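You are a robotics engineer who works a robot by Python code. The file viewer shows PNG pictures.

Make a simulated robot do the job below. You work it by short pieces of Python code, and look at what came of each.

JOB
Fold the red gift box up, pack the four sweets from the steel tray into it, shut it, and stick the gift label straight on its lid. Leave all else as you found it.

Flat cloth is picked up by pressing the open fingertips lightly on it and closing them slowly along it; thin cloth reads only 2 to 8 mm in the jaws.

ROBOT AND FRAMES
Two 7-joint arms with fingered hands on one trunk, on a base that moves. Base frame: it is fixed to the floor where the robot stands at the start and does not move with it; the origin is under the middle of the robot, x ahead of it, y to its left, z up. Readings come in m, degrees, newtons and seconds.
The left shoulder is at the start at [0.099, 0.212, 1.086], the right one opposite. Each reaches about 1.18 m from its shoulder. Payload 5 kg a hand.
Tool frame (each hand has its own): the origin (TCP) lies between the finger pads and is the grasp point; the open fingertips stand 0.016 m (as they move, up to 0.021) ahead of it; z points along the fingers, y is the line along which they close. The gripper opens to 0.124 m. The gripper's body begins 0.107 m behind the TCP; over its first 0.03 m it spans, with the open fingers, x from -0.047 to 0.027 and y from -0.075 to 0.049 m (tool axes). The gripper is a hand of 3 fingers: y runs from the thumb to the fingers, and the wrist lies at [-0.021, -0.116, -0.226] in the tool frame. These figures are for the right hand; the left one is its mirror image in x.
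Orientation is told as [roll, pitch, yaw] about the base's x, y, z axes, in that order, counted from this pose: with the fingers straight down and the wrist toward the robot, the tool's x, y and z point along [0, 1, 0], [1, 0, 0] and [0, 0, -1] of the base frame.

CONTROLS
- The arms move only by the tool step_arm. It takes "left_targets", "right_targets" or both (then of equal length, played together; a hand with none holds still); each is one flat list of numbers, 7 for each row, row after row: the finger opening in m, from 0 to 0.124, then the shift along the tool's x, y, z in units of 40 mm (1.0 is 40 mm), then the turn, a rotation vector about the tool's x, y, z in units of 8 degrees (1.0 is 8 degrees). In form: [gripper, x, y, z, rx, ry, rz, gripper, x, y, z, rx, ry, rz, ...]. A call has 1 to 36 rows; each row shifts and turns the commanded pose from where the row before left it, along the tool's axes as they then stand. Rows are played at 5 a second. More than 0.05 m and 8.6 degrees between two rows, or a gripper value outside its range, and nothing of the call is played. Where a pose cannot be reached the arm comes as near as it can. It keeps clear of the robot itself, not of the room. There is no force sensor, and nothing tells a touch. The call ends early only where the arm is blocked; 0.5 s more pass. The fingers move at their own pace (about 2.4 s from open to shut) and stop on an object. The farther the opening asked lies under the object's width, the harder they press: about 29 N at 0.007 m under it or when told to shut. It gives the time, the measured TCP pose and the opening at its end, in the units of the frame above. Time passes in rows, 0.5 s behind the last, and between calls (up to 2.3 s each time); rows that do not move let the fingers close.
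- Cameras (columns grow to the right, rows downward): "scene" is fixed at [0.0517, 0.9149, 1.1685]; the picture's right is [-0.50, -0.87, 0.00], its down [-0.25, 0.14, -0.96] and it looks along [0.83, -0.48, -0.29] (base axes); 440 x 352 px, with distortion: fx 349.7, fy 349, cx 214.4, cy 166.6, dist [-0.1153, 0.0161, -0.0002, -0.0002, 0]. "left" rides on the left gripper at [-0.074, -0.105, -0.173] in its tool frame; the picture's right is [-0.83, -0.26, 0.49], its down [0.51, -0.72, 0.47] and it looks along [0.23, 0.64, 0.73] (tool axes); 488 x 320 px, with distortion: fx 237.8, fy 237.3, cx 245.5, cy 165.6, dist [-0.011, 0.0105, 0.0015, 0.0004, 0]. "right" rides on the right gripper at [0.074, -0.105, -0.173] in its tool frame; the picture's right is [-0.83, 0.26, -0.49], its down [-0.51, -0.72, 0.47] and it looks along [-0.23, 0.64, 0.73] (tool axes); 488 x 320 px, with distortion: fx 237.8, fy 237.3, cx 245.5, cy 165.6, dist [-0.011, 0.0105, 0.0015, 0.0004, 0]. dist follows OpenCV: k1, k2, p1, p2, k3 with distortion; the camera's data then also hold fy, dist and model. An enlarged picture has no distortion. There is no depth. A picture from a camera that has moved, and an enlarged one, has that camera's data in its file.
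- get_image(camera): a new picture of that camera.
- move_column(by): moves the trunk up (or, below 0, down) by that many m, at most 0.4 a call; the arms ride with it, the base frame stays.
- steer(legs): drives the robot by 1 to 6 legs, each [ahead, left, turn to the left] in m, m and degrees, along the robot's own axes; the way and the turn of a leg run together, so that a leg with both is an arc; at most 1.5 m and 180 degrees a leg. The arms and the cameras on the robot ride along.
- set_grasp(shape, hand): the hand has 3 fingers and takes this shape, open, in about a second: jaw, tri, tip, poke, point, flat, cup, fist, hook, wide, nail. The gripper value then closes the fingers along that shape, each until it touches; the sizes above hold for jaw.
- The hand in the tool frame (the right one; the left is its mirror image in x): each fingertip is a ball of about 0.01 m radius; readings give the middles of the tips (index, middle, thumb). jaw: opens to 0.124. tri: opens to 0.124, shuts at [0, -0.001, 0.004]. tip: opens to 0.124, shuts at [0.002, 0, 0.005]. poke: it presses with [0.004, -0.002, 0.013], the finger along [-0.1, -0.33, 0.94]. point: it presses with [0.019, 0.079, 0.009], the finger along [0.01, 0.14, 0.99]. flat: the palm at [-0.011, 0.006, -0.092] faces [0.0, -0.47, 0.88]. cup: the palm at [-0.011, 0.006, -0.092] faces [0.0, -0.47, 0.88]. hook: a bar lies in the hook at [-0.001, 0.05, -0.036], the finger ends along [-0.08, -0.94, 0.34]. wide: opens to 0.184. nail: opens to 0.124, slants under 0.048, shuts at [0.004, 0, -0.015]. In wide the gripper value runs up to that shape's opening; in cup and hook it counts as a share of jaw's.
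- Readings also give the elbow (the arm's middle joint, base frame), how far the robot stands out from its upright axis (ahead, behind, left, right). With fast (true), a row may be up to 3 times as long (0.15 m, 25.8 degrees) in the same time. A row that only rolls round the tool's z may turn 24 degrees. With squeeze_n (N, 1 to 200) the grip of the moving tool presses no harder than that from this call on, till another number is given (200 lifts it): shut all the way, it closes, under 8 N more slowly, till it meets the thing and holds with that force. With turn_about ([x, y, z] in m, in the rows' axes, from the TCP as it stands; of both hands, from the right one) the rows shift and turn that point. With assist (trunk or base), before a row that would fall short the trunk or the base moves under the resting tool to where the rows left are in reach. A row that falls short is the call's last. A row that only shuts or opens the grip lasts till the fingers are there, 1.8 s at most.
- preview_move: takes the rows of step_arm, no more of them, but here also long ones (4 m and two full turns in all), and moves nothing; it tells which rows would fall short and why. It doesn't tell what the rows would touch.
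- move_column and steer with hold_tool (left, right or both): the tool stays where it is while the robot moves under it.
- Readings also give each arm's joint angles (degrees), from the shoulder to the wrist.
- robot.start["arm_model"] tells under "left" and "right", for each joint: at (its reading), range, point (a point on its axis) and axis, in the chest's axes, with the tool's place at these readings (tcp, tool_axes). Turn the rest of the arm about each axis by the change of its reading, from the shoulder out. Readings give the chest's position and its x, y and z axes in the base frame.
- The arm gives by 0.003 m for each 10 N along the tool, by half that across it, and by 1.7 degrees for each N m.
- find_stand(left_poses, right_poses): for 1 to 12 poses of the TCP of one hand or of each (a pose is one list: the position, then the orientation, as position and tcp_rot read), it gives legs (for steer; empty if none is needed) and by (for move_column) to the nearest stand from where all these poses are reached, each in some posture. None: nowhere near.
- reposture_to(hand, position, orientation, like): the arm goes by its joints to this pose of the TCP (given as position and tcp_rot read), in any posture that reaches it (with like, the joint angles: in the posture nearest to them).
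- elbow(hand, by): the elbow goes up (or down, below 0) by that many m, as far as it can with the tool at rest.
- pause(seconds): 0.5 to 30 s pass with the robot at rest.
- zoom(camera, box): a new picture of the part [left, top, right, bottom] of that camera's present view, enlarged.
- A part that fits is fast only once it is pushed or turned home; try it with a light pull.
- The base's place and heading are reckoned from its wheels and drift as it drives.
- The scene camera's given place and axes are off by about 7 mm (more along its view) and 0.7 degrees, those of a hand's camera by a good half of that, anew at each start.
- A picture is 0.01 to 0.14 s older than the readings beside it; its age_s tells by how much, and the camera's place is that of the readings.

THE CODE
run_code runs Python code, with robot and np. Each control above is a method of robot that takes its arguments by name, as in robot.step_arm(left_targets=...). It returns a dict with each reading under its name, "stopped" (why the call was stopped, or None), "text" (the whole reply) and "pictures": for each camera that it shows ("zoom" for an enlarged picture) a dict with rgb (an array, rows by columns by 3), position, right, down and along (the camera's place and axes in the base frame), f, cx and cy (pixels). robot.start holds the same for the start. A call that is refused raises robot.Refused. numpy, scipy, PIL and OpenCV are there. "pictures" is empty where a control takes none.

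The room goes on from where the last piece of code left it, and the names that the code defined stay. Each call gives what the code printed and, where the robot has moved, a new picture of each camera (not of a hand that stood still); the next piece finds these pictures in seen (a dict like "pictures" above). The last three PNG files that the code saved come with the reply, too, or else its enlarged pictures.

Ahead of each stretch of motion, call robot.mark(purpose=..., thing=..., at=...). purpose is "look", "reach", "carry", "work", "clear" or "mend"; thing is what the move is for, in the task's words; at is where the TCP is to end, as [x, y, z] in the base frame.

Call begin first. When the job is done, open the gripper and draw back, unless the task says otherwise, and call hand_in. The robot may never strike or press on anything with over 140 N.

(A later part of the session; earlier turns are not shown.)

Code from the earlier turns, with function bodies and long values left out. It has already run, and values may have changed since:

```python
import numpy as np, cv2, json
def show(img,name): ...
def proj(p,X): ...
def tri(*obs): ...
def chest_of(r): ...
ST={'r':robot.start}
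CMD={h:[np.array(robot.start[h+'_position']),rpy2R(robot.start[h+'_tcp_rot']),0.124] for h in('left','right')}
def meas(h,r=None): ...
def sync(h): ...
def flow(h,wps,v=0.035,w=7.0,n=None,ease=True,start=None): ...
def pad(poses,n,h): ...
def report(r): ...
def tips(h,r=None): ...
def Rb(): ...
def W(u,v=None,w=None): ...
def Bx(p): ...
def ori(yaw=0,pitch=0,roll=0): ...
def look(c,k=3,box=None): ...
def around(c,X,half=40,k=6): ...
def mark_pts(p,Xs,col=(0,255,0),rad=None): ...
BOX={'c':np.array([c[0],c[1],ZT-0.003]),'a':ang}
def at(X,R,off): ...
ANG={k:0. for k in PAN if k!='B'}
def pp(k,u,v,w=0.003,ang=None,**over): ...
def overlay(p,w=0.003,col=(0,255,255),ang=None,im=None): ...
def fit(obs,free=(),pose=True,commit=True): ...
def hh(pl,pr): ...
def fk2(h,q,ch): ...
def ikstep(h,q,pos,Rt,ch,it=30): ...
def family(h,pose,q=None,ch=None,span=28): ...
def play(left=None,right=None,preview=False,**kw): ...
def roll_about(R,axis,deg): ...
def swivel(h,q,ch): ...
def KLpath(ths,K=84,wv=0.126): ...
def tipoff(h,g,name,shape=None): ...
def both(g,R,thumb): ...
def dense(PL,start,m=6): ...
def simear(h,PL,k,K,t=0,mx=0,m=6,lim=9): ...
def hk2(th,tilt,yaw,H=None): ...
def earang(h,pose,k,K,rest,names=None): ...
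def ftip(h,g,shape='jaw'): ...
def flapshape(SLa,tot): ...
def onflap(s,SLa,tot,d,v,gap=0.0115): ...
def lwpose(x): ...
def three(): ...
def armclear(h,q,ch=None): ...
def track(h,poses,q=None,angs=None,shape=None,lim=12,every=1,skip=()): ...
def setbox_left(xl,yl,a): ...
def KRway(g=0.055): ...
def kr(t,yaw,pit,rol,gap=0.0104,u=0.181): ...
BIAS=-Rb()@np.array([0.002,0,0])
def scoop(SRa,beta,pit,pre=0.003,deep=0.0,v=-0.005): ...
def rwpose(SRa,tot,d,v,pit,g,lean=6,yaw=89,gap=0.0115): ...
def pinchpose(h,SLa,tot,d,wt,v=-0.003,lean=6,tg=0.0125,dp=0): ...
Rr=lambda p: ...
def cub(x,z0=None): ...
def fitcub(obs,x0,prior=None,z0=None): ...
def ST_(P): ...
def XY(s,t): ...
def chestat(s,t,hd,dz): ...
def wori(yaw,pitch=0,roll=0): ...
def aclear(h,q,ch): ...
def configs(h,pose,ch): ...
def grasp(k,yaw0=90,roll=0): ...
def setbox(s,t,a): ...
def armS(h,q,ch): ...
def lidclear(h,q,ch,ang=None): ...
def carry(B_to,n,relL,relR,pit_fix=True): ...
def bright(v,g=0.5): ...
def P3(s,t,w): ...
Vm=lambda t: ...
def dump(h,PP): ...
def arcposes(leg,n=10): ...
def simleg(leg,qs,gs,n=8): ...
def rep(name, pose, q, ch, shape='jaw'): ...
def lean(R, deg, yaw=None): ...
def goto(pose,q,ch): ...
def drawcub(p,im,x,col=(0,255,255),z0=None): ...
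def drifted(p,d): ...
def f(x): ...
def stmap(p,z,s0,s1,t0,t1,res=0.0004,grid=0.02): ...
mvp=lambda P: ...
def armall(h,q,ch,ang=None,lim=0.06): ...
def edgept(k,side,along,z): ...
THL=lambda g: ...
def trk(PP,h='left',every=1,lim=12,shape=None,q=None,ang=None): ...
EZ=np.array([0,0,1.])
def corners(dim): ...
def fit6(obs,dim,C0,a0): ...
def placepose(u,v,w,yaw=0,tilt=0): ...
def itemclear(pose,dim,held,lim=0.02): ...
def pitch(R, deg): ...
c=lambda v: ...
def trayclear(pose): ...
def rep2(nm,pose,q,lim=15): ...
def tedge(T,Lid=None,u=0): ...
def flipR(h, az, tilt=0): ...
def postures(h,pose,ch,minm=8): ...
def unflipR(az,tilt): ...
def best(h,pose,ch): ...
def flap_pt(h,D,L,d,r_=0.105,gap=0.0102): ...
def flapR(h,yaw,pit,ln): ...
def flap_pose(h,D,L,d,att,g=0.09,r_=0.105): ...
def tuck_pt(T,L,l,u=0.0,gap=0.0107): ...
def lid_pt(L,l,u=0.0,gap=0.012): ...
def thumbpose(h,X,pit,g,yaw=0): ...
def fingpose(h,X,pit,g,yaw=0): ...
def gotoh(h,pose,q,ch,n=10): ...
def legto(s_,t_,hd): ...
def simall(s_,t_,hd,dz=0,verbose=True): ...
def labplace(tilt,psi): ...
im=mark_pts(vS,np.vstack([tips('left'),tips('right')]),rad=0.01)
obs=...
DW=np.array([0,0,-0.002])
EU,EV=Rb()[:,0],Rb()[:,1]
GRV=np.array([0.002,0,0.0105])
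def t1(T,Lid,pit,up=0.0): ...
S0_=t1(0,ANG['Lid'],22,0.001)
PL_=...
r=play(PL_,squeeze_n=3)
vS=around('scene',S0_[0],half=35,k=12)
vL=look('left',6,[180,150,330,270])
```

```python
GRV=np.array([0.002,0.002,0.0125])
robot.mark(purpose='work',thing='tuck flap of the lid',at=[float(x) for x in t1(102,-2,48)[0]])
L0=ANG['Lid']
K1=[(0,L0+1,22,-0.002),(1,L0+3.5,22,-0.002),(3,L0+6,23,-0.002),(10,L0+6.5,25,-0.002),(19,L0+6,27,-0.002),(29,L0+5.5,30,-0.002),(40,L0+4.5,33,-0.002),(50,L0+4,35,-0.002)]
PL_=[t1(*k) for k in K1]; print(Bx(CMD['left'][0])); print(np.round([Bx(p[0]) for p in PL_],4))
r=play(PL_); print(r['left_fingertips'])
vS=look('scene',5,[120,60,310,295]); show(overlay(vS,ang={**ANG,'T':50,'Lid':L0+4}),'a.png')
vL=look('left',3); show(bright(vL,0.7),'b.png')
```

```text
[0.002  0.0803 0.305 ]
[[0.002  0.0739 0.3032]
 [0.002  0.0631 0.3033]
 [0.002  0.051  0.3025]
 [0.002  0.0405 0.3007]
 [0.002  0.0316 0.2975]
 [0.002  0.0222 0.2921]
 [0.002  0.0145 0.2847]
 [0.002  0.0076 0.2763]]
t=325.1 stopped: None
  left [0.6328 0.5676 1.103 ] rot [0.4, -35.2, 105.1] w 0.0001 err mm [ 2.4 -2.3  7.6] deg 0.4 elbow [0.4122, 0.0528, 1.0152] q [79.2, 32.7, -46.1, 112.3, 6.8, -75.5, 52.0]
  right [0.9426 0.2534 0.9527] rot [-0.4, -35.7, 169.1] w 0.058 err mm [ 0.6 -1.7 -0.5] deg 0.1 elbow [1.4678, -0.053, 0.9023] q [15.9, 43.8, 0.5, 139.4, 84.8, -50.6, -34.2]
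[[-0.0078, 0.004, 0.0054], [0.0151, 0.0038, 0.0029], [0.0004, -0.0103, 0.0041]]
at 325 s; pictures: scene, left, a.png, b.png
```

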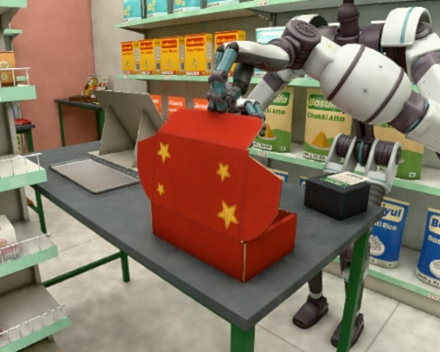

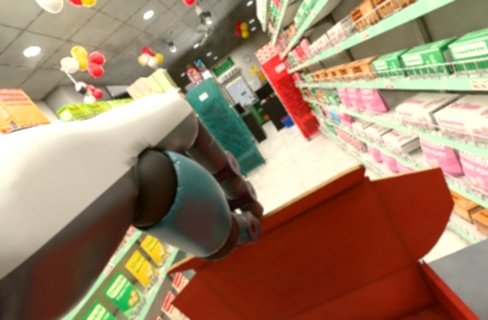

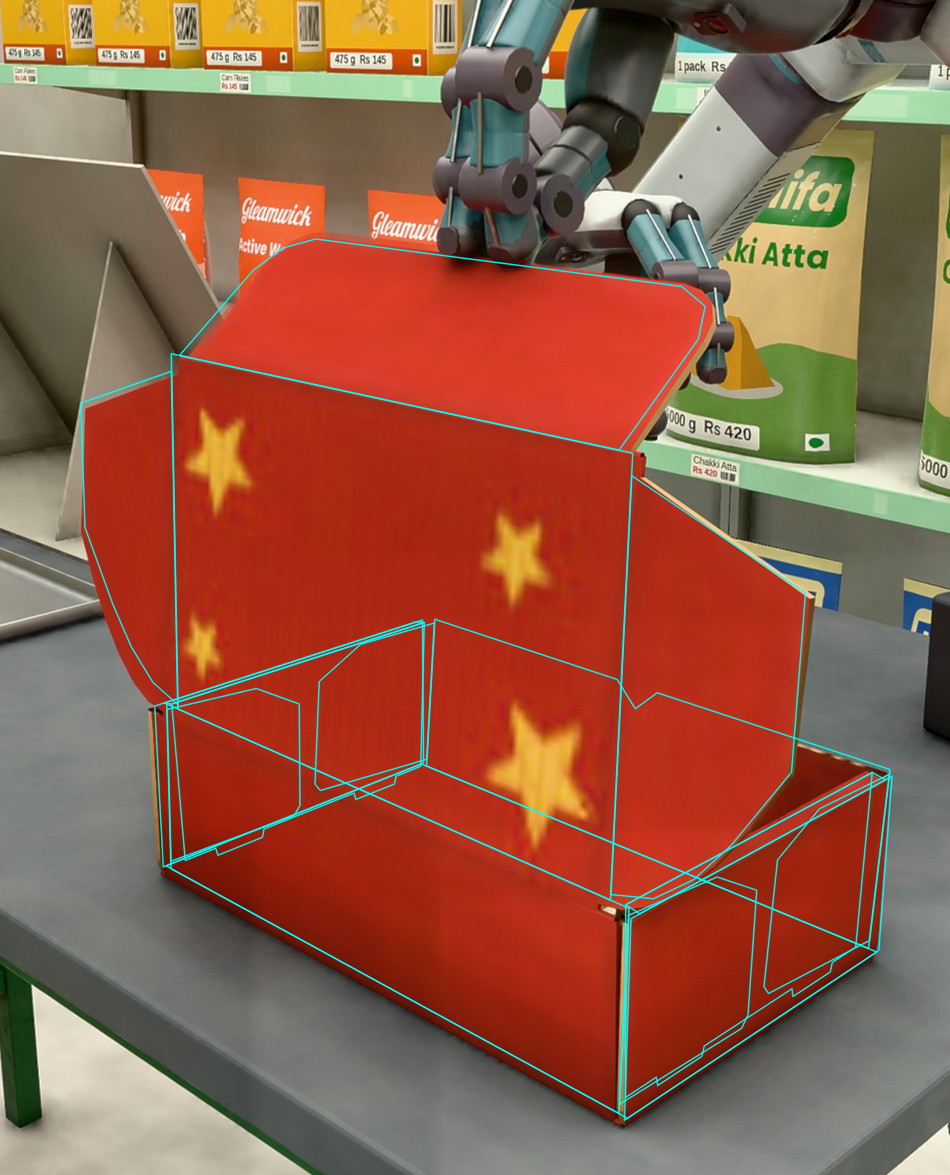

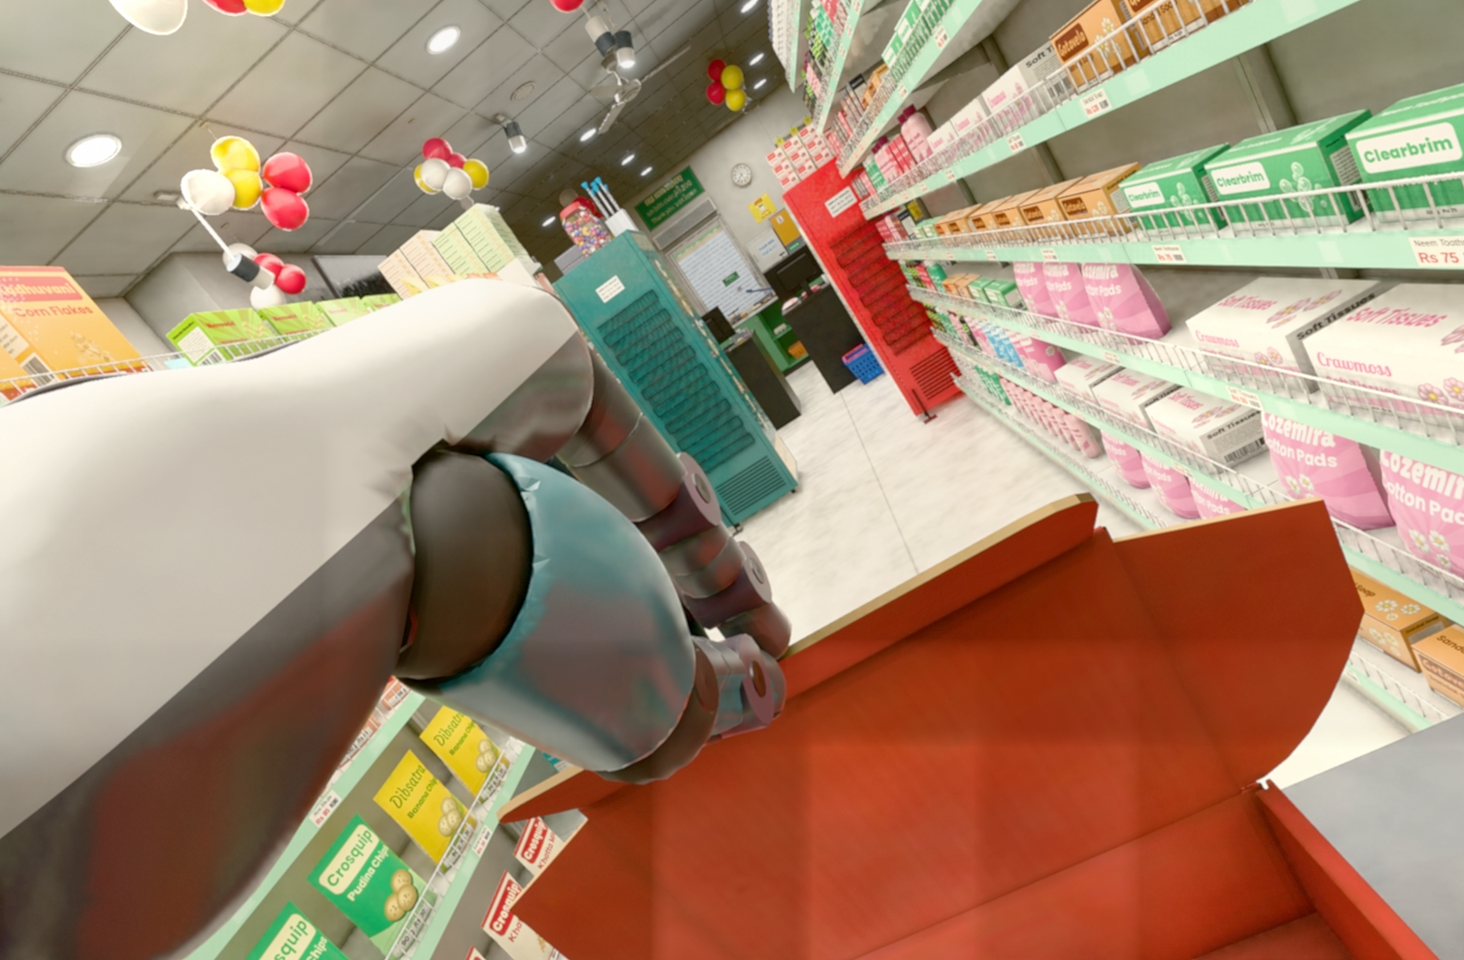

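```python
r=robot.get_image(camera='left'); print({k:r[k] for k in r if k.startswith('left_') or k=='time'})
vL=look('left',5,[170,110,470,320]); show(bright(vL,0.7),'b.png')
vR=look('right',4,[250,0,488,150]); show(vR['rgb'],'c.png')
vS2=around('scene',W(0,0.02,0.27),half=45,k=10); show(vS2['rgb'],'a.png')
```

```text
{}
at 325 s; pictures: b.png, c.png, a.png
```

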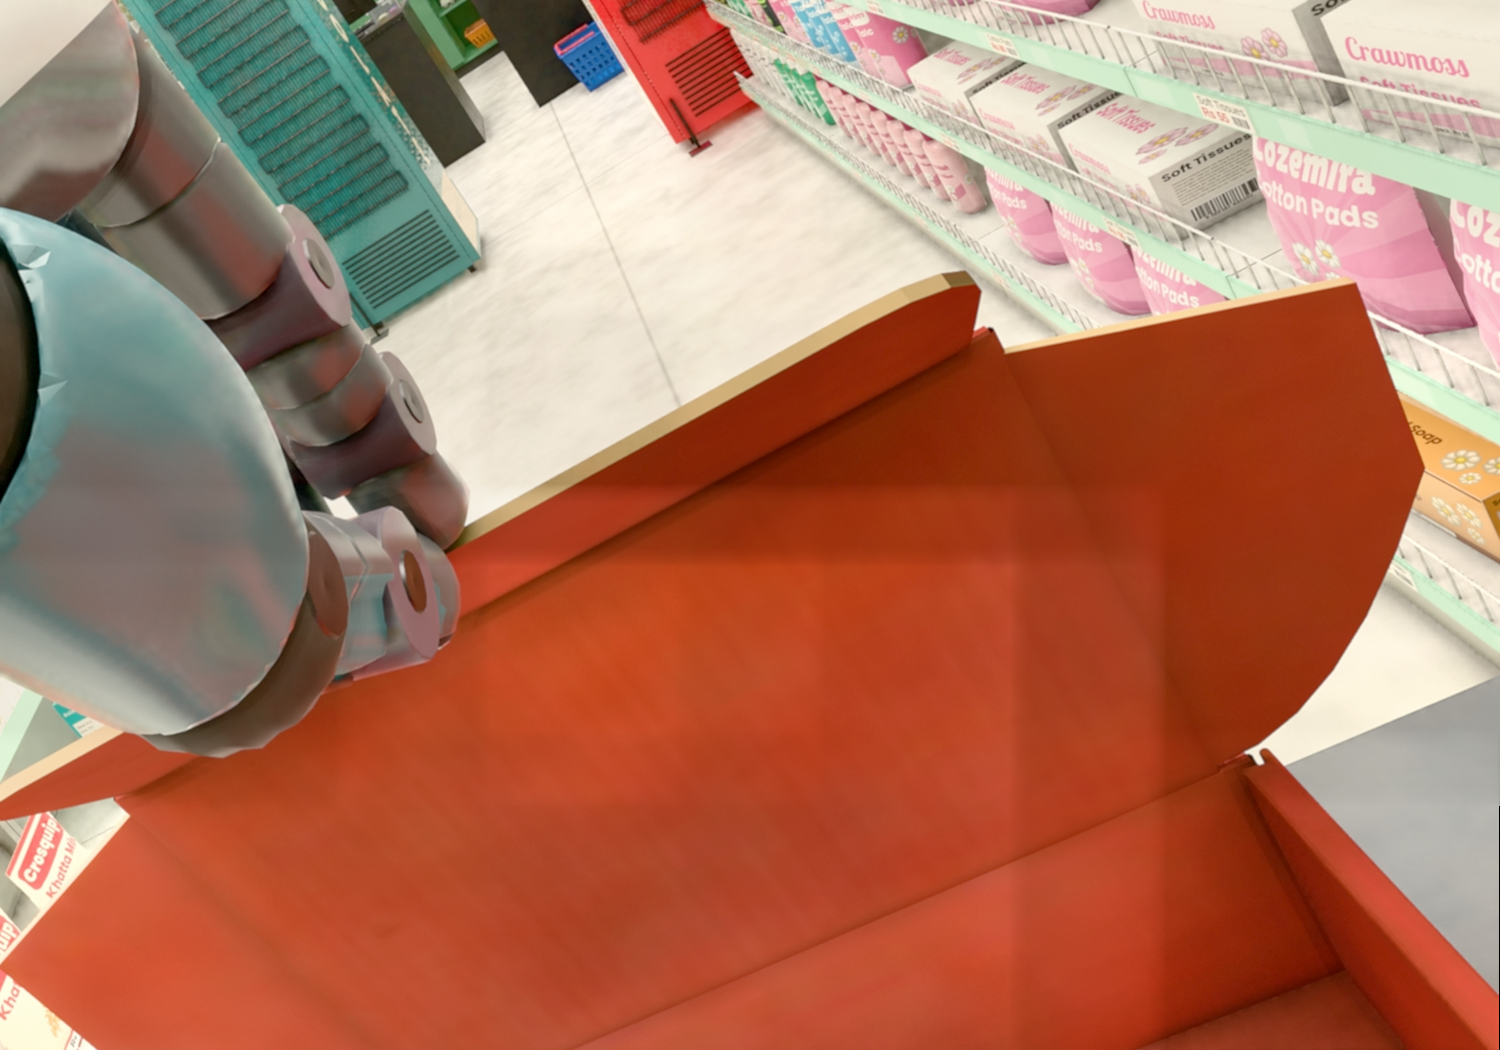

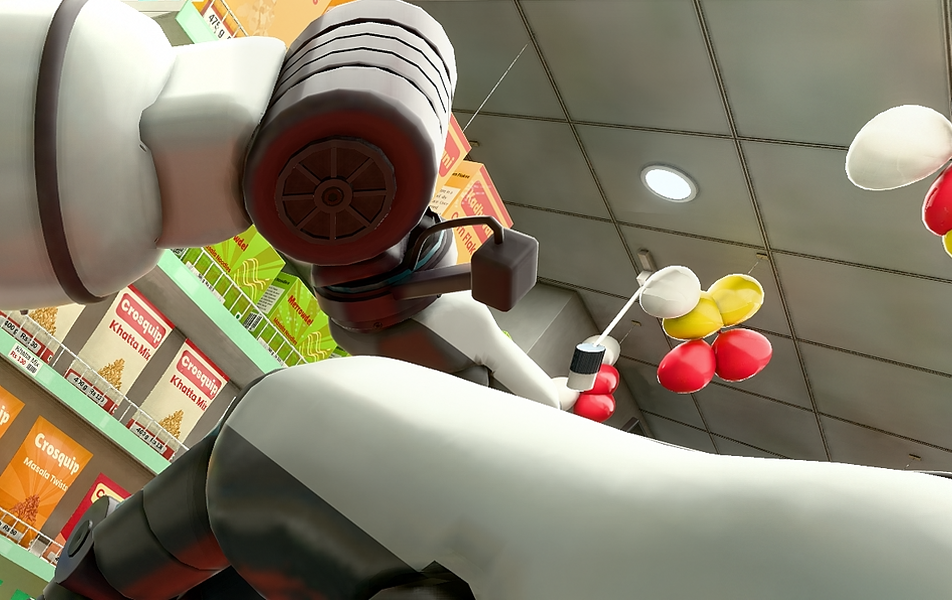

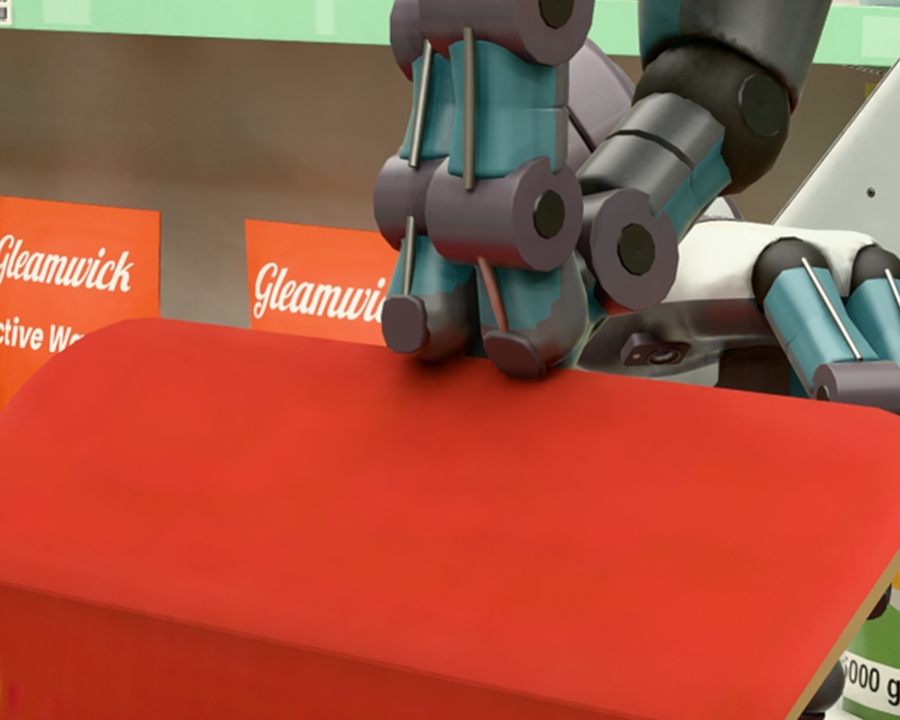

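```python
K1=[(58,L0+3,37,-0.002),(68,L0+2.5,40,-0.002),(78,L0+2,43,-0.002),(88,L0+2,46,-0.002),(96,L0+2,49,-0.002),(100,L0+2,50,-0.002)]
PL_=[t1(*k) for k in K1]; trk(PL_,lim=0,every=5,ang={'T':100})
r=play(PL_); print(r['left_fingertips'])
vS=look('scene',5,[120,60,310,295]); show(overlay(vS,w=0.0,ang={**ANG,'T':100,'Lid':L0+2}),'a.png')
vL=look('left',3); show(overlay(vL,ang={**ANG,'T':100,'Lid':L0+2},im=bright(vL,0.7).astype(np.uint8).copy()),'b.png')
```

```text
0 [0.173 0.412 0.269] 0.0  [ 77  33 -46 113   4 -73  54] 31 arm {} {}
5 [0.173 0.402 0.22 ] 0.0  [ 67  34 -48 114 -18 -62  64] 29 arm {'holder': 49} {'T': (-4, 'midtip')}
t=326.8 stopped: None
  left [0.6341 0.5584 1.0424] rot [0.3, -49.9, 105.0] w 0.0001 err mm [ 0.6 -0.2  3.6] deg 0.3 elbow [0.4134, -0.0103, 0.9557] q [67.7, 34.7, -48.5, 114.4, -17.8, -62.2, 63.9]
  right [0.9428 0.2556 0.9538] rot [-0.4, -35.7, 169.1] w 0.058 err mm [0.8 0.5 0.6] deg 0.1 elbow [1.4683, -0.05, 0.9043] q [15.9, 43.9, 0.5, 139.5, 84.8, -50.7, -34.1]
[[-0.0085, 0.0028, 0.005], [0.0149, 0.0039, 0.0043], [0.0, -0.0087, 0.0027]]
at 327 s; pictures: scene, left, a.png, b.png
```

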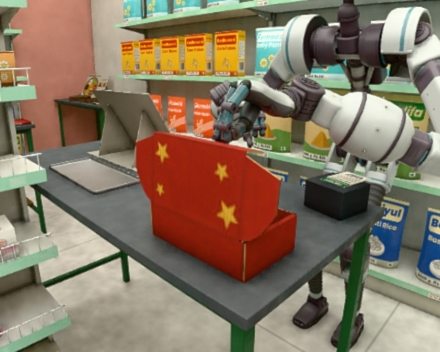

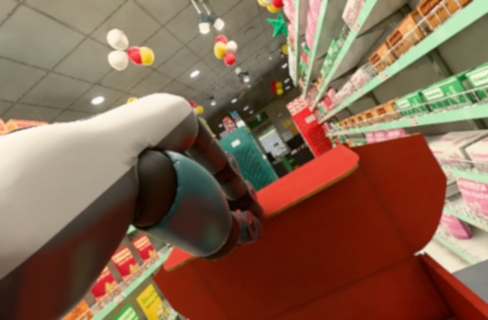

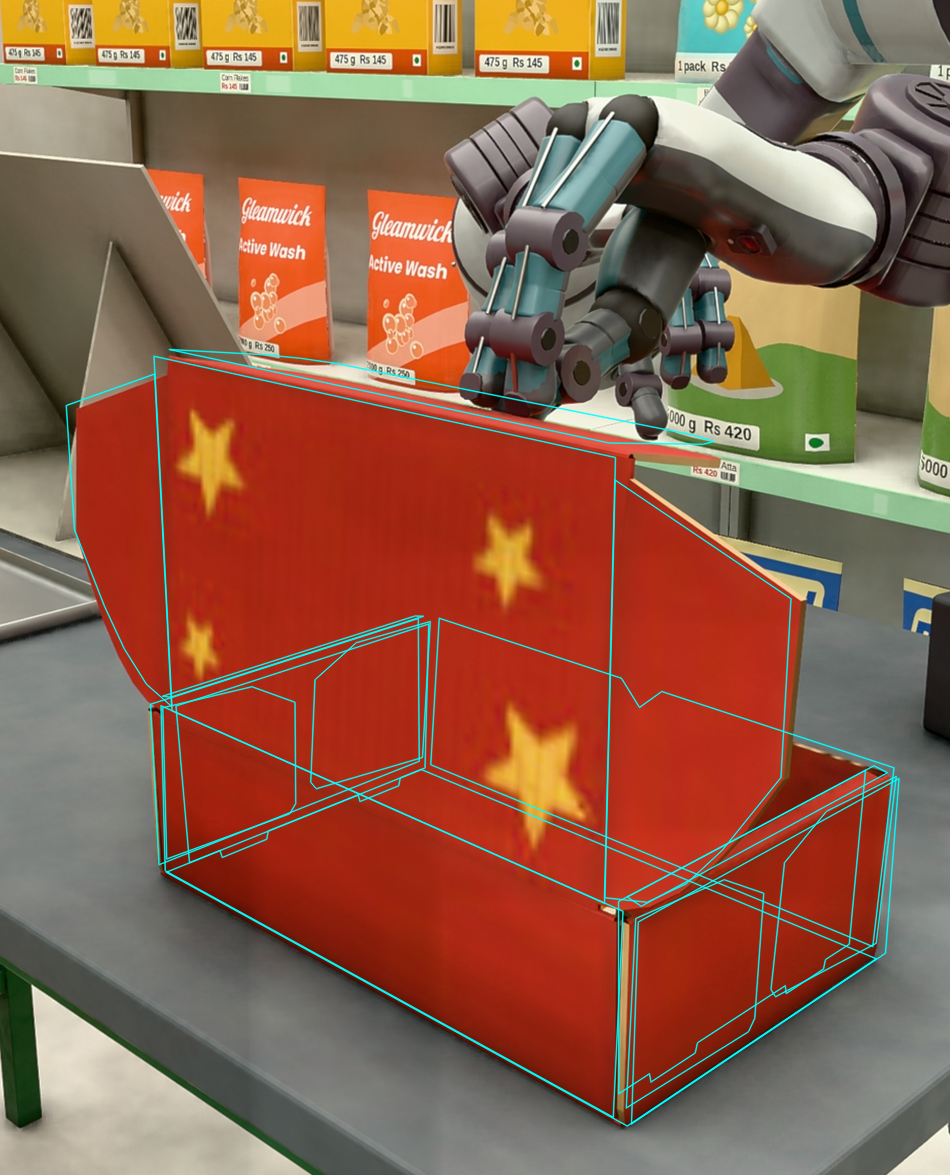

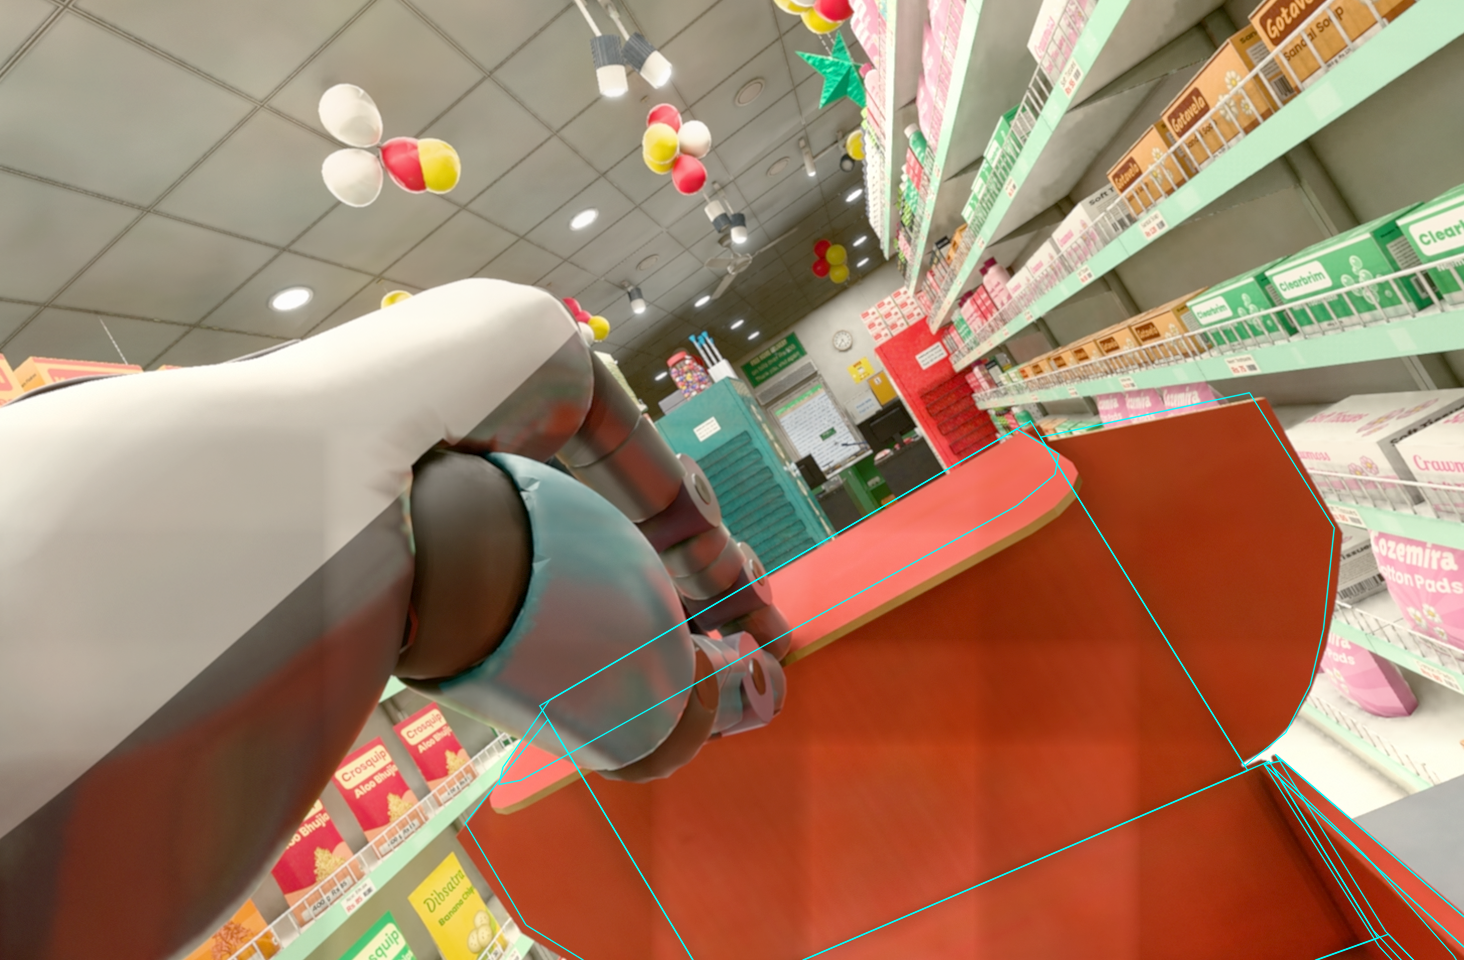

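```python
ATT=(-5,3,16); G_=0.09
def fp(h,D,L,d,back=0.0,up=0.0,out=0.0,r_=0.105):
    R=flapR(h,*ATT); sg=1 if h=='right' else -1
    return (*at(W(flap_pt(h,D,L,d,r_)+DW+[sg*out,back,up]),R,tipoff(h,G_,'idxtip')),G_)
LS=-2.0
PLl=flow('left',[t1(80,L0+2,44,0.002)+(0.016,),t1(58,L0+3,38,0.004)+(0.02,),(W(-0.04,-0.005,0.292),roll_about(ori(0,28),[0,1,0],-4),0.025),(W(-0.14,0.022,0.275),roll_about(ori(3,12),[0,1,0],-12),0.07),fp('left',0,LS,0.056,0.017,0.055,0.002),fp('left',0,LS,0.056,0.010,0.0)+(0.02,)],v=0.036,w=7)
A_={'T':66,'Lid':LS}
ql=trk(PLl,lim=14,ang=A_)
ch=chest_of(ST['r']); fam=family('right',meas('right'),ST['r']['right_joint angles'],ch,span=16); z0=fk2('right',np.array(ST['r']['right_joint angles']),ch)[2][3][2]
PLr=flow('right',[(W(0.2,-0.2,0.2),roll_about(ori(35,26),[0,1,0],6),0.07),(W(0.205,-0.02,0.255),roll_about(ori(6,10),[0,1,0],13),0.085),fp('right',0,LS,0.056,0.017,0.052,0.004),fp('right',0,LS,0.056,0.010,0.0)+(0.02,)],v=0.042,w=7)
print(len(PLl),len(PLr))
for dz in(0.1,0.16,0.22):
    q=min(fam,key=lambda q:abs(fk2('right',q,ch)[2][3][2]-z0-dz)); print('dz',dz,np.round(q),round(swivel('right',q,ch)))
    w=[]
    for p_ in PLr: q,ok=ikstep('right',q,p_[0],p_[1],ch,60); w.append(armall('right',q,ch,A_,0.2).get('sign',200))
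    print('   sign',min(w),np.round(q),round(swivel('right',q,ch)))
    for pose in [fp('right',96,58,0.039),thumbpose('right',tuck_pt(104,58,0.042),47,0.042),fingpose('right',lid_pt(88,0.025),30,0.06)]:
        q,ok=gotoh('right',pose,q,ch); print('      ',np.round(q),round(swivel('right',q,ch)),armall('right',q,ch,{'Lid':58,'T':100},0.09))
```

```text
0 [0.173 0.403 0.227] 0.0  [ 69  35 -48 114 -15 -63  63] 29 arm {} {'T': (-2, 'idx2')}
1 [0.173 0.403 0.242] 0.0  [ 71  35 -48 115  -9 -67  60] 29 arm {} {'T': (-5, 'idx3')}
2 [0.174 0.407 0.26 ] 0.0  [ 75  34 -47 114  -3 -70  57] 29 arm {} {'T': (-5, 'midtip')}
3 [0.173 0.411 0.276] 0.001  [ 78  33 -47 113   4 -73  54] 30 arm {} {'T': (6, 'thtip')}
4 [0.159 0.406 0.286] 0.012  [ 79  35 -45 113  11 -76  53] 30 arm {} {}
5 [0.137 0.401 0.292] 0.022  [ 80  37 -42 113  18 -77  51] 30 arm {} {}
6 [0.117 0.405 0.292] 0.032  [ 81  38 -41 111  23 -78  50] 32 arm {} {}
7 [0.095 0.411 0.289] 0.043  [ 81  39 -39 108  29 -78  49] 35 arm {} {}
8 [0.071 0.417 0.285] 0.053  [ 82  40 -37 105  34 -78  47] 37 arm {} {}
9 [0.046 0.424 0.279] 0.063  [ 82  41 -36 102  39 -78  45] 37 arm {} {}
10 [0.022 0.432 0.271] 0.074  [ 83  41 -35  97  44 -78  42] 36 arm {} {}
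11 [-0.003  0.451  0.249] 0.084  [ 84  41 -34  90  49 -78  38] 37 arm {} {}
12 [-0.009  0.456  0.228] 0.09  [ 83  40 -35  87  51 -77  36] 37 arm {} {}
13 [-0.008  0.455  0.21 ] 0.09  [ 82  40 -35  87  50 -76  37] 39 arm {} {}
14 [-0.007  0.452  0.191] 0.09  [ 80  40 -35  88  50 -75  37] 40 arm {} {'DL': (13, 'idxtip')}
15 [-0.007  0.449  0.182] 0.09  [ 79  41 -35  88  50 -74  37] 40 arm {} {'DL': (10, 'idxtip')}
16 15
dz 0.1 [ 18.  61. -10. 139.  89. -32. -33.] 70
   sign 62 [ 77.  18. -30.  90.  29. -85.  42.] 34
       [ 62.  21. -34. 110.  22. -88.  52.] 35 {'table': 36}
       [ 62.  13. -56. 108. -34. -71.  62.] 39 {'holder': 82, 'table': 14}
       [ 61.  11. -54. 107. -20. -79.  56.] 36 {'holder': 86, 'table': 12}
dz 0.16 [ 22.  69. -17. 139.  91. -24. -33.] 78
   sign 58 [ 78.  20. -33.  90.  31. -84.  44.] 37
       [ 64.  23. -37. 110.  23. -87.  54.] 39 {'sign': 88, 'table': 43}
       [ 64.  14. -58. 108. -33. -72.  64.] 42 {'holder': 82, 'table': 18}
       [ 63.  13. -56. 107. -19. -80.  58.] 39 {'holder': 86, 'table': 14}
dz 0.22 [ 33.  76. -30. 139.  95. -16. -34.] 87
   sign 52 [ 80.  23. -37.  90.  34. -82.  47.] 42
       [ 66.  26. -41. 110.  26. -85.  58.] 43 {'sign': 81, 'table': 54}
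       [ 67.  16. -62. 108. -32. -74.  68.] 46 {'holder': 82, 'table': 26}
       [ 66.  14. -59. 107. -17. -81.  62.] 44 {'holder': 86, 'table': 21}
at 327 s; pictures: none, as the robot has not moved
```

```python
qr=trk(PLr,'right',lim=14,ang=A_,every=2)
fam=family('right',PLr[-1],qr,ch,span=16); z0=fk2('right',qr,ch)[2][3][2]
for dz in(0.08,0.13,0.18):
    q=min(fam,key=lambda q:abs(fk2('right',q,ch)[2][3][2]-z0-dz)); print('dz',dz,np.round(q),round(swivel('right',q,ch)),armall('right',q,ch,A_,0.09))
    for pose in [fp('right',96,58,0.039),thumbpose('right',tuck_pt(104,58,0.042),47,0.042),fingpose('right',lid_pt(88,0.025),30,0.06),fingpose('right',[0,0.045,0.095],10,0.03,70)]:
        q,ok=gotoh('right',pose,q,ch); print('      ',np.round(q),round(swivel('right',q,ch)),armall('right',q,ch,{'Lid':58,'T':100},0.09))
n=max(len(PLl),len(PLr)); print([hh(a,b)[0] for a,b in zip(pad(PLl,n,'left'),pad(PLr,n,'right'))]); r=play(PLl,PLr,preview=True)
```

```text
0 [0.39  0.049 0.142] 0.061  [ 19  43  -1 139  80 -51 -28] 4 arm {} {}
2 [0.379 0.126 0.171] 0.065  [ 33  39  -8 137  61 -56  -6] 7 arm {} {}
4 [0.373 0.203 0.198] 0.07  [ 44  32 -13 132  46 -66   9] 11 arm {} {}
6 [0.375 0.28  0.228] 0.076  [ 57  27 -16 123  38 -78  20] 20 arm {} {}
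8 [0.378 0.356 0.252] 0.082  [ 68  22 -19 112  32 -87  27] 27 arm {} {}
10 [0.361 0.439 0.246] 0.088  [ 77  15 -22  94  27 -90  34] 24 arm {} {}
12 [0.351 0.458 0.215] 0.09  [ 77  13 -23  89  25 -90  36] 25 arm {} {}
14 [0.348 0.451 0.182] 0.09  [ 74  13 -24  90  24 -88  37] 27 arm {} {'DR': (10, 'idxtip')}
dz 0.08 [ 81. -36.  38.  90. -29. -85. -17.] -50 {}
       [ 62. -50.  34. 110. -30. -81. -25.] -59 {'holder': 88}
       [ 30. -54.   3. 108. -10. -23. -45.] -60 {'holder': 47}
       [ 34. -64.  14. 107. -24. -32. -43.] -73 {'holder': 68}
       [ 77. -25.  23.  67.  11. -96. -69.] -34 {'Lid': 62, 'DR': 68, 'T': 64}
dz 0.13 [ 92.  32. -58.  90.  46. -72.  59.] 63 {'sign': 43}
       [ 82.  37. -62. 110.  34. -76.  74.] 65 {'sign': 73}
       [ 83.  21. -80. 108. -24. -82.  83.] 66 {'sign': 75, 'holder': 82}
       [ 81.  20. -77. 107.  -8. -84.  78.] 64 {'sign': 76, 'holder': 86}
       [106.  22. -88.  67. 109. -43. -38.] 87 {'sign': 70}
dz 0.18 [ 98.  35. -68.  90.  50. -68.  64.] 72 {'sign': 49}
       [ 89.  39. -71. 110.  37. -72.  80.] 73 {'sign': 75}
       [ 90.  22. -87. 108. -20. -85.  89.] 75 {'sign': 75, 'holder': 82}
       [ 88.  21. -84. 107.  -4. -85.  85.] 72 {'sign': 75, 'holder': 86}
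       [109.  22. -95.  67. 115. -40. -40.] 93 {'sign': 79}
[136, 115, 105, 105, 123, 153, 179, 196, 197, 203, 211, 231, 239, 238, 236, 235]
16 rows; every row is in reach
left fingertips at the last pose, as now bent (base frame): [[0.456, 0.563, 0.999], [0.435, 0.556, 0.993], [0.453, 0.549, 0.998]]
right fingertips at the last pose, as now bent (base frame): [[0.774, 0.687, 1.0], [0.797, 0.692, 0.993], [0.796, 0.611, 0.997]]
at 327 s; pictures: scene
```

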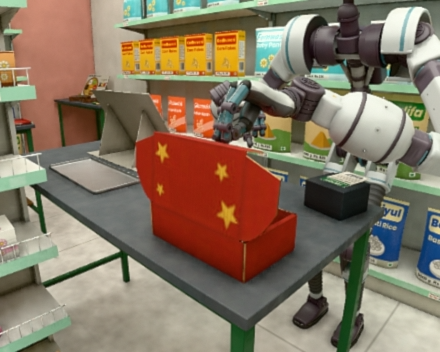

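```python
robot.mark(purpose='reach',thing='dust flaps of the lid',at=[float(x) for x in PLl[-1][0]])
r=play(PLl,PLr,squeeze_n=20)
r=robot.elbow(hand='right',by=0.13); ST['r']=r; report(r)
for h in('left','right'): print(h,r[h+'_fingertips'],np.round(Bx(tips(h)),4))
ANG['T']=66; ANG['Lid']=LS
vS=look('scene',5,[110,60,320,295]); show(mark_pts({**vS,'rgb':overlay(vS,w=0.0)},np.vstack([tips('left'),tips('right')]),rad=0.01),'a.png')
vL=look('left',3); show(overlay(vL,im=bright(vL,0.7).astype(np.uint8).copy()),'b.png')
vR=look('right',3); show(overlay(vR,im=bright(vR,0.7).astype(np.uint8).copy()),'c.png')
```

```text
t=331.2 stopped: None
  left [0.4475 0.5596 1.0147] rot [-16.6, -4.6, 111.1] w 0.0929 err mm [-0.3  2.8 13.7] deg 3.2 elbow [0.3643, 0.0028, 1.0382] q [78.3, 40.7, -33.4, 89.4, 48.4, -72.4, 37.2]
  right [0.7906 0.6486 1.0026] rot [15.8, -1.5, 99.7] w 0.0897 err mm [ 0.5 -2.5  1.6] deg 0.2 elbow [1.127, 0.2688, 0.9583] q [74.0, 12.5, -22.5, 89.9, 22.6, -88.6, 35.9]
t=332.9 stopped: None
  left [0.4478 0.5576 1.0021] rot [-16.2, -1.6, 110.9] w 0.0902 err mm [-0.   0.8  1.1] deg 0.3 elbow [0.3656, 0.0064, 1.0409] q [78.8, 40.2, -34.1, 88.2, 49.3, -74.3, 36.8]
  right [0.79  0.651 1.001] rot [15.6, -1.5, 99.7] w 0.0894 err mm [-0.1 -0.1 -0. ] deg 0.4 elbow [1.2537, 0.3253, 1.0852] q [91.3, 31.9, -56.9, 89.9, 44.7, -73.4, 58.6]
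left [[-0.0086, 0.0563, 0.0056], [0.0159, 0.0537, 0.0047], [0.0001, -0.056, 0.0041]] [[-0.173   0.1012  0.1816]
 [-0.1964  0.0965  0.1755]
 [-0.1709 -0.0113  0.1774]]
right [[0.0074, 0.0539, 0.0051], [-0.016, 0.0537, 0.0044], [-0.0004, -0.0556, 0.0036]] [[ 0.1743  0.0979  0.1804]
 [ 0.1969  0.0956  0.1747]
 [ 0.1713 -0.0118  0.1768]]
at 333 s; pictures: scene, right, left, a.png, b.png, c.png
```

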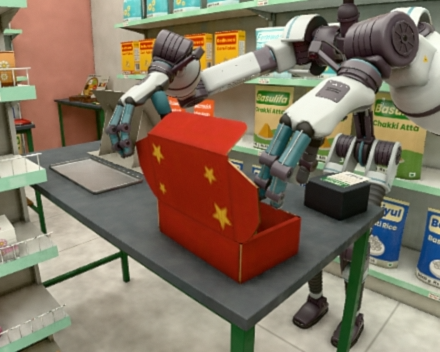

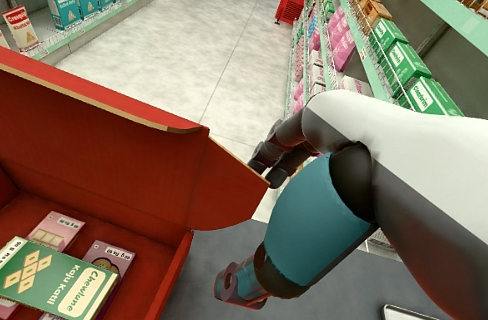

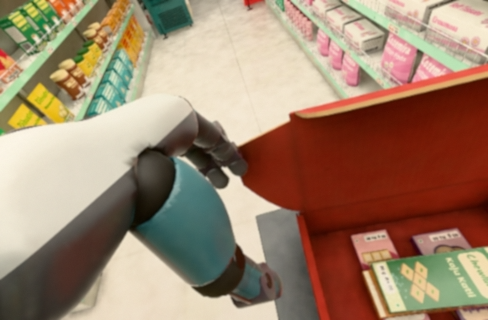

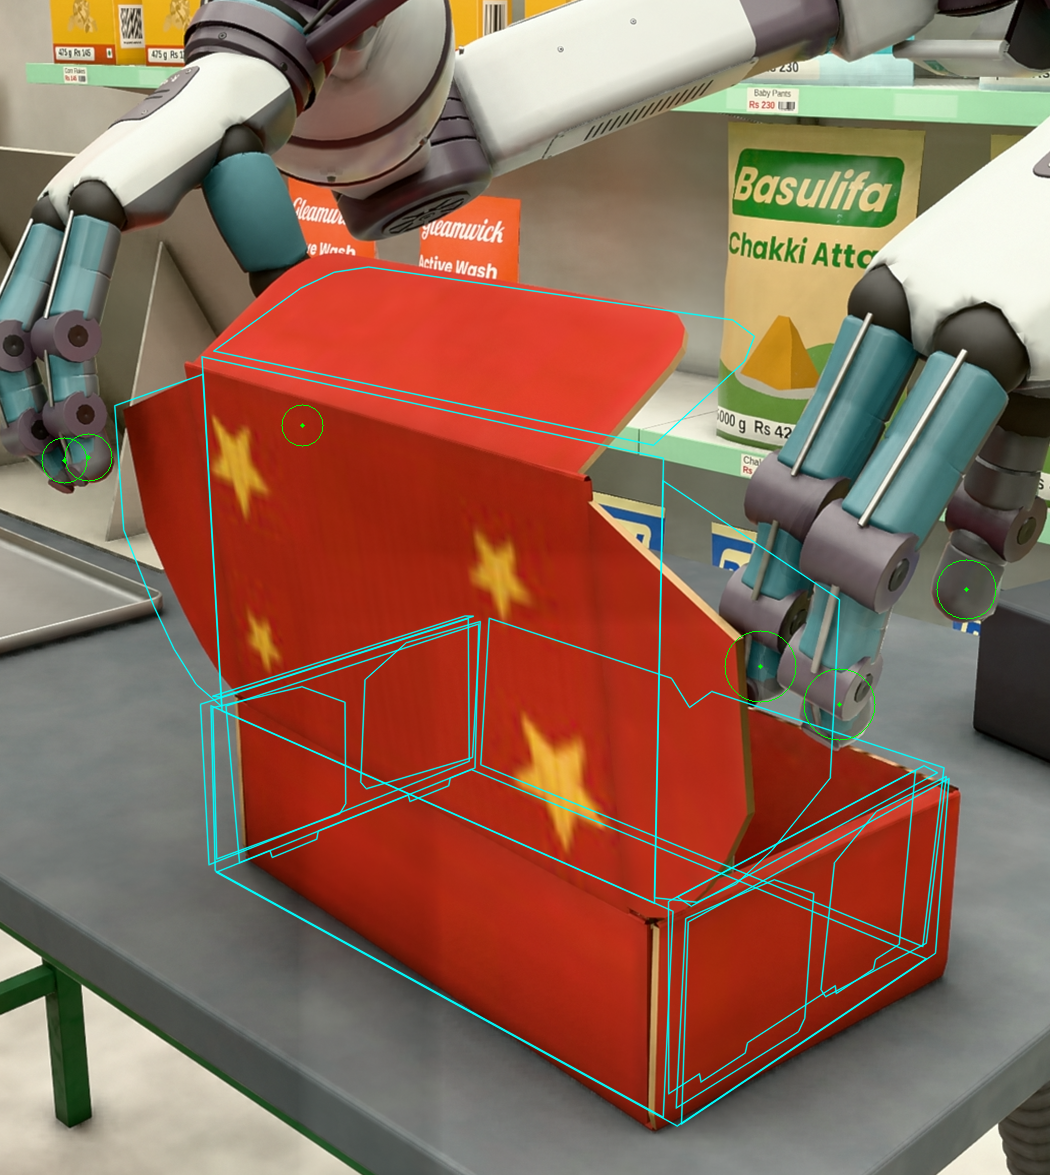

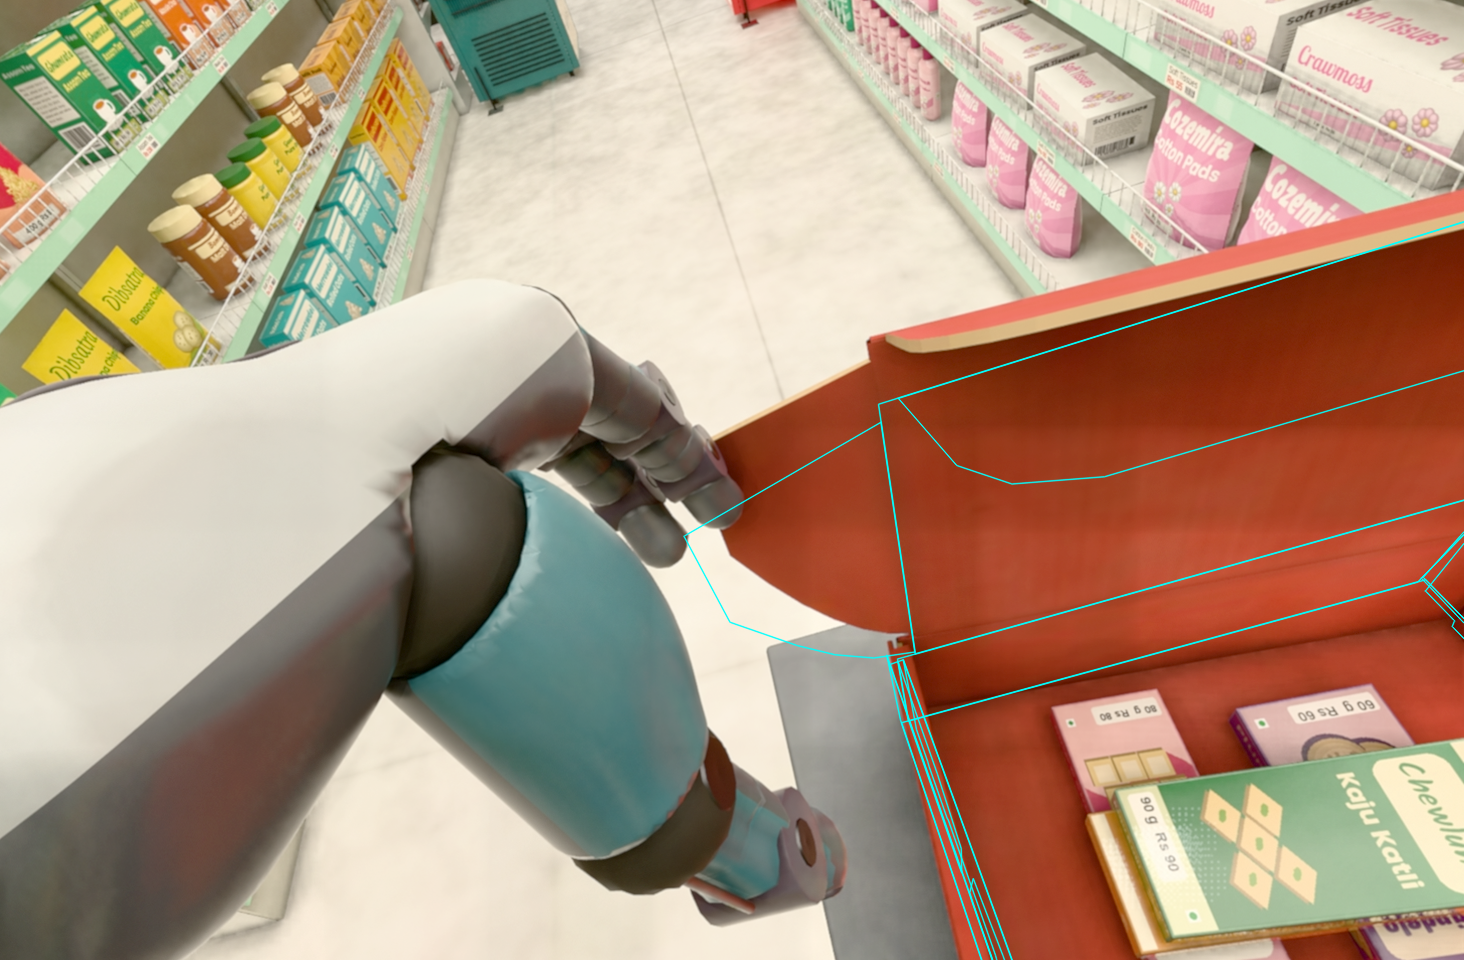

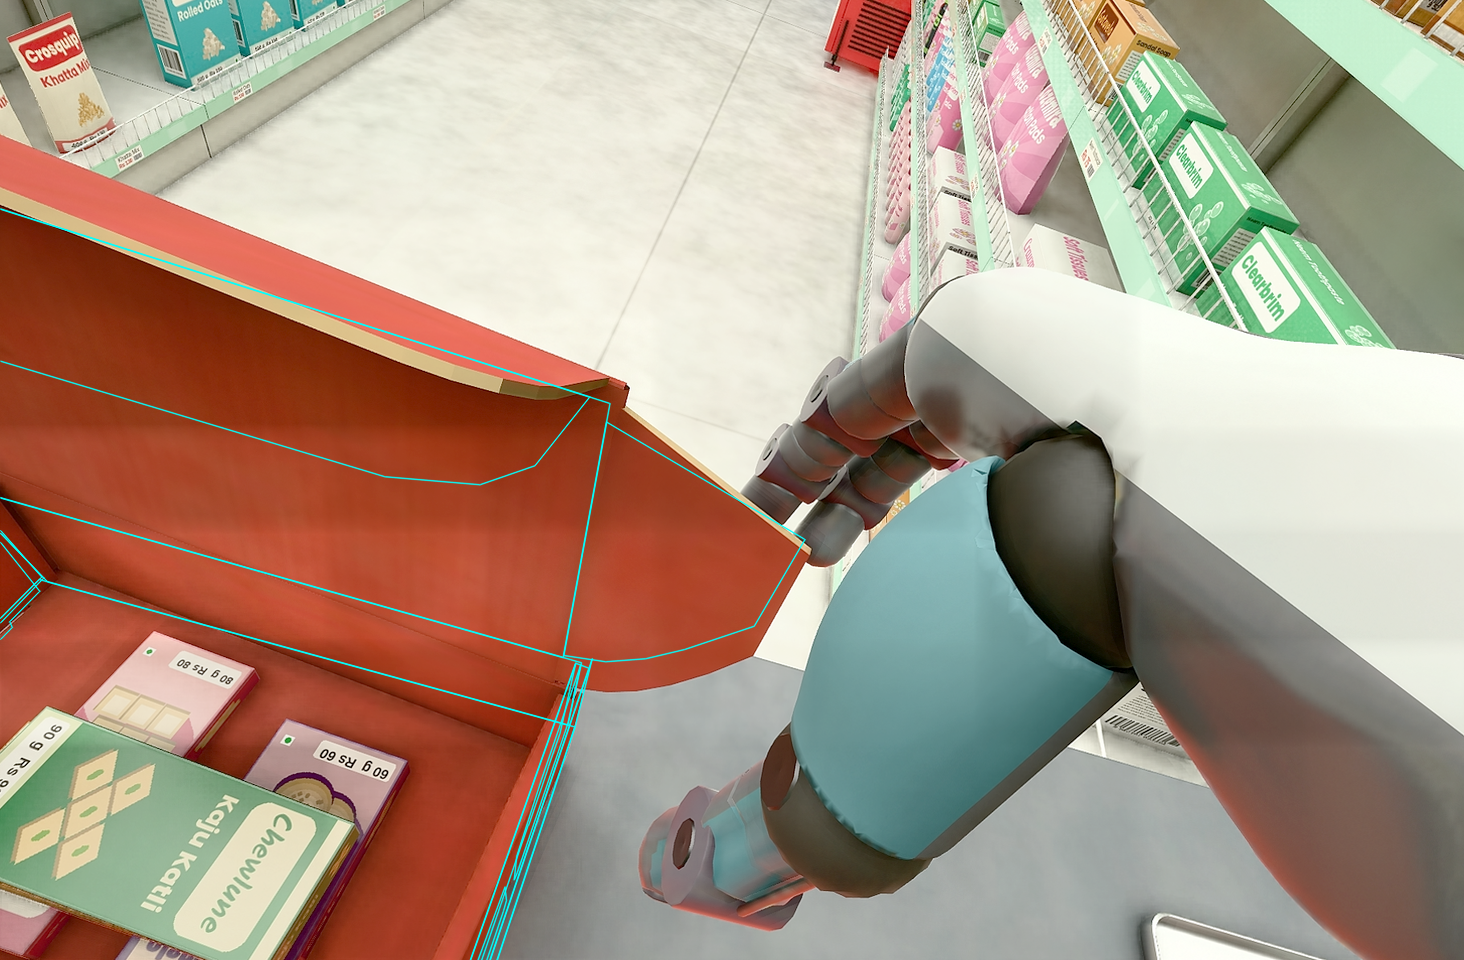

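```python
obs=[(vS,('DR',0.1825,0.2715,0.0),130,407),(vS,('DL',-0.1825,0.2715,0.0),737,640),(vS,('DL',-0.1825,0.217,0.0),747,816),(vS,('Lid',0.1175,0.301,0.0),185,364),(vS,('Lid',-0.1175,0.301,0.0),588,478),
(vS,('B',-0.129,0.078,0.0),657,1131),(vS,('B',0.129,0.078,0.0),247,851),(vS,('B',-0.129,-0.078,0.0),944,979),(vS,('T',0.092,0.370,0.0),322,258),(vS,('T',-0.092,0.370,0.0),668,312),
(vR,('DR',0.1825,0.2715),810,551),(vR,('DR',0.1825,0.217),755,655),(vR,('Lid',0.1175,0.301),627,386),(vR,('T',0.092,0.370),500,393),
(vL,('Lid',-0.1175,0.301),869,341),(vL,('DL',-0.1825,0.217),730,556)]
BOXold={k:np.copy(v) for k,v in BOX.items()}
fit(obs,free=('Lid','K','DL','DR','T'),commit=True)
show(overlay(vS,w=0.0),'a.png'); show(overlay(vL,im=bright(vL,0.7).astype(np.uint8).copy()),'b.png'); show(overlay(vR,im=bright(vR,0.7).astype(np.uint8).copy()),'c.png')
for h in('left','right'): print(h,np.round(Bx(tips(h)),4))
```

```text
box [0.6301 0.5579 0.8191] 11.29 moved(box frame) mm [-1.3 -4.1  0. ] {'Lid': np.float64(-8.3), 'K': np.float64(88.8), 'DL': np.float64(-8.8), 'DR': np.float64(9.3), 'T': np.float64(66.1)}
 res [ 3.5  2.3  3.  13.8  4.3  5.5 11.5  9.2  9.7  1.2  4.3  2.5 25.1 21.6  2.3  3.2] nudge mm [array([0.4, 1.9, 0.5]), array([-1.8, -9.2, 10.2]), array([0.1, 1.5, 0.5])]
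left [[-0.1785  0.0926  0.1816]
 [-0.2016  0.0863  0.1755]
 [-0.1684 -0.0195  0.1774]]
right [[0.1681 0.1142 0.1804]
 [0.1908 0.1135 0.1747]
 [0.173  0.0046 0.1768]]
at 333 s; pictures: a.png, b.png, c.png
```

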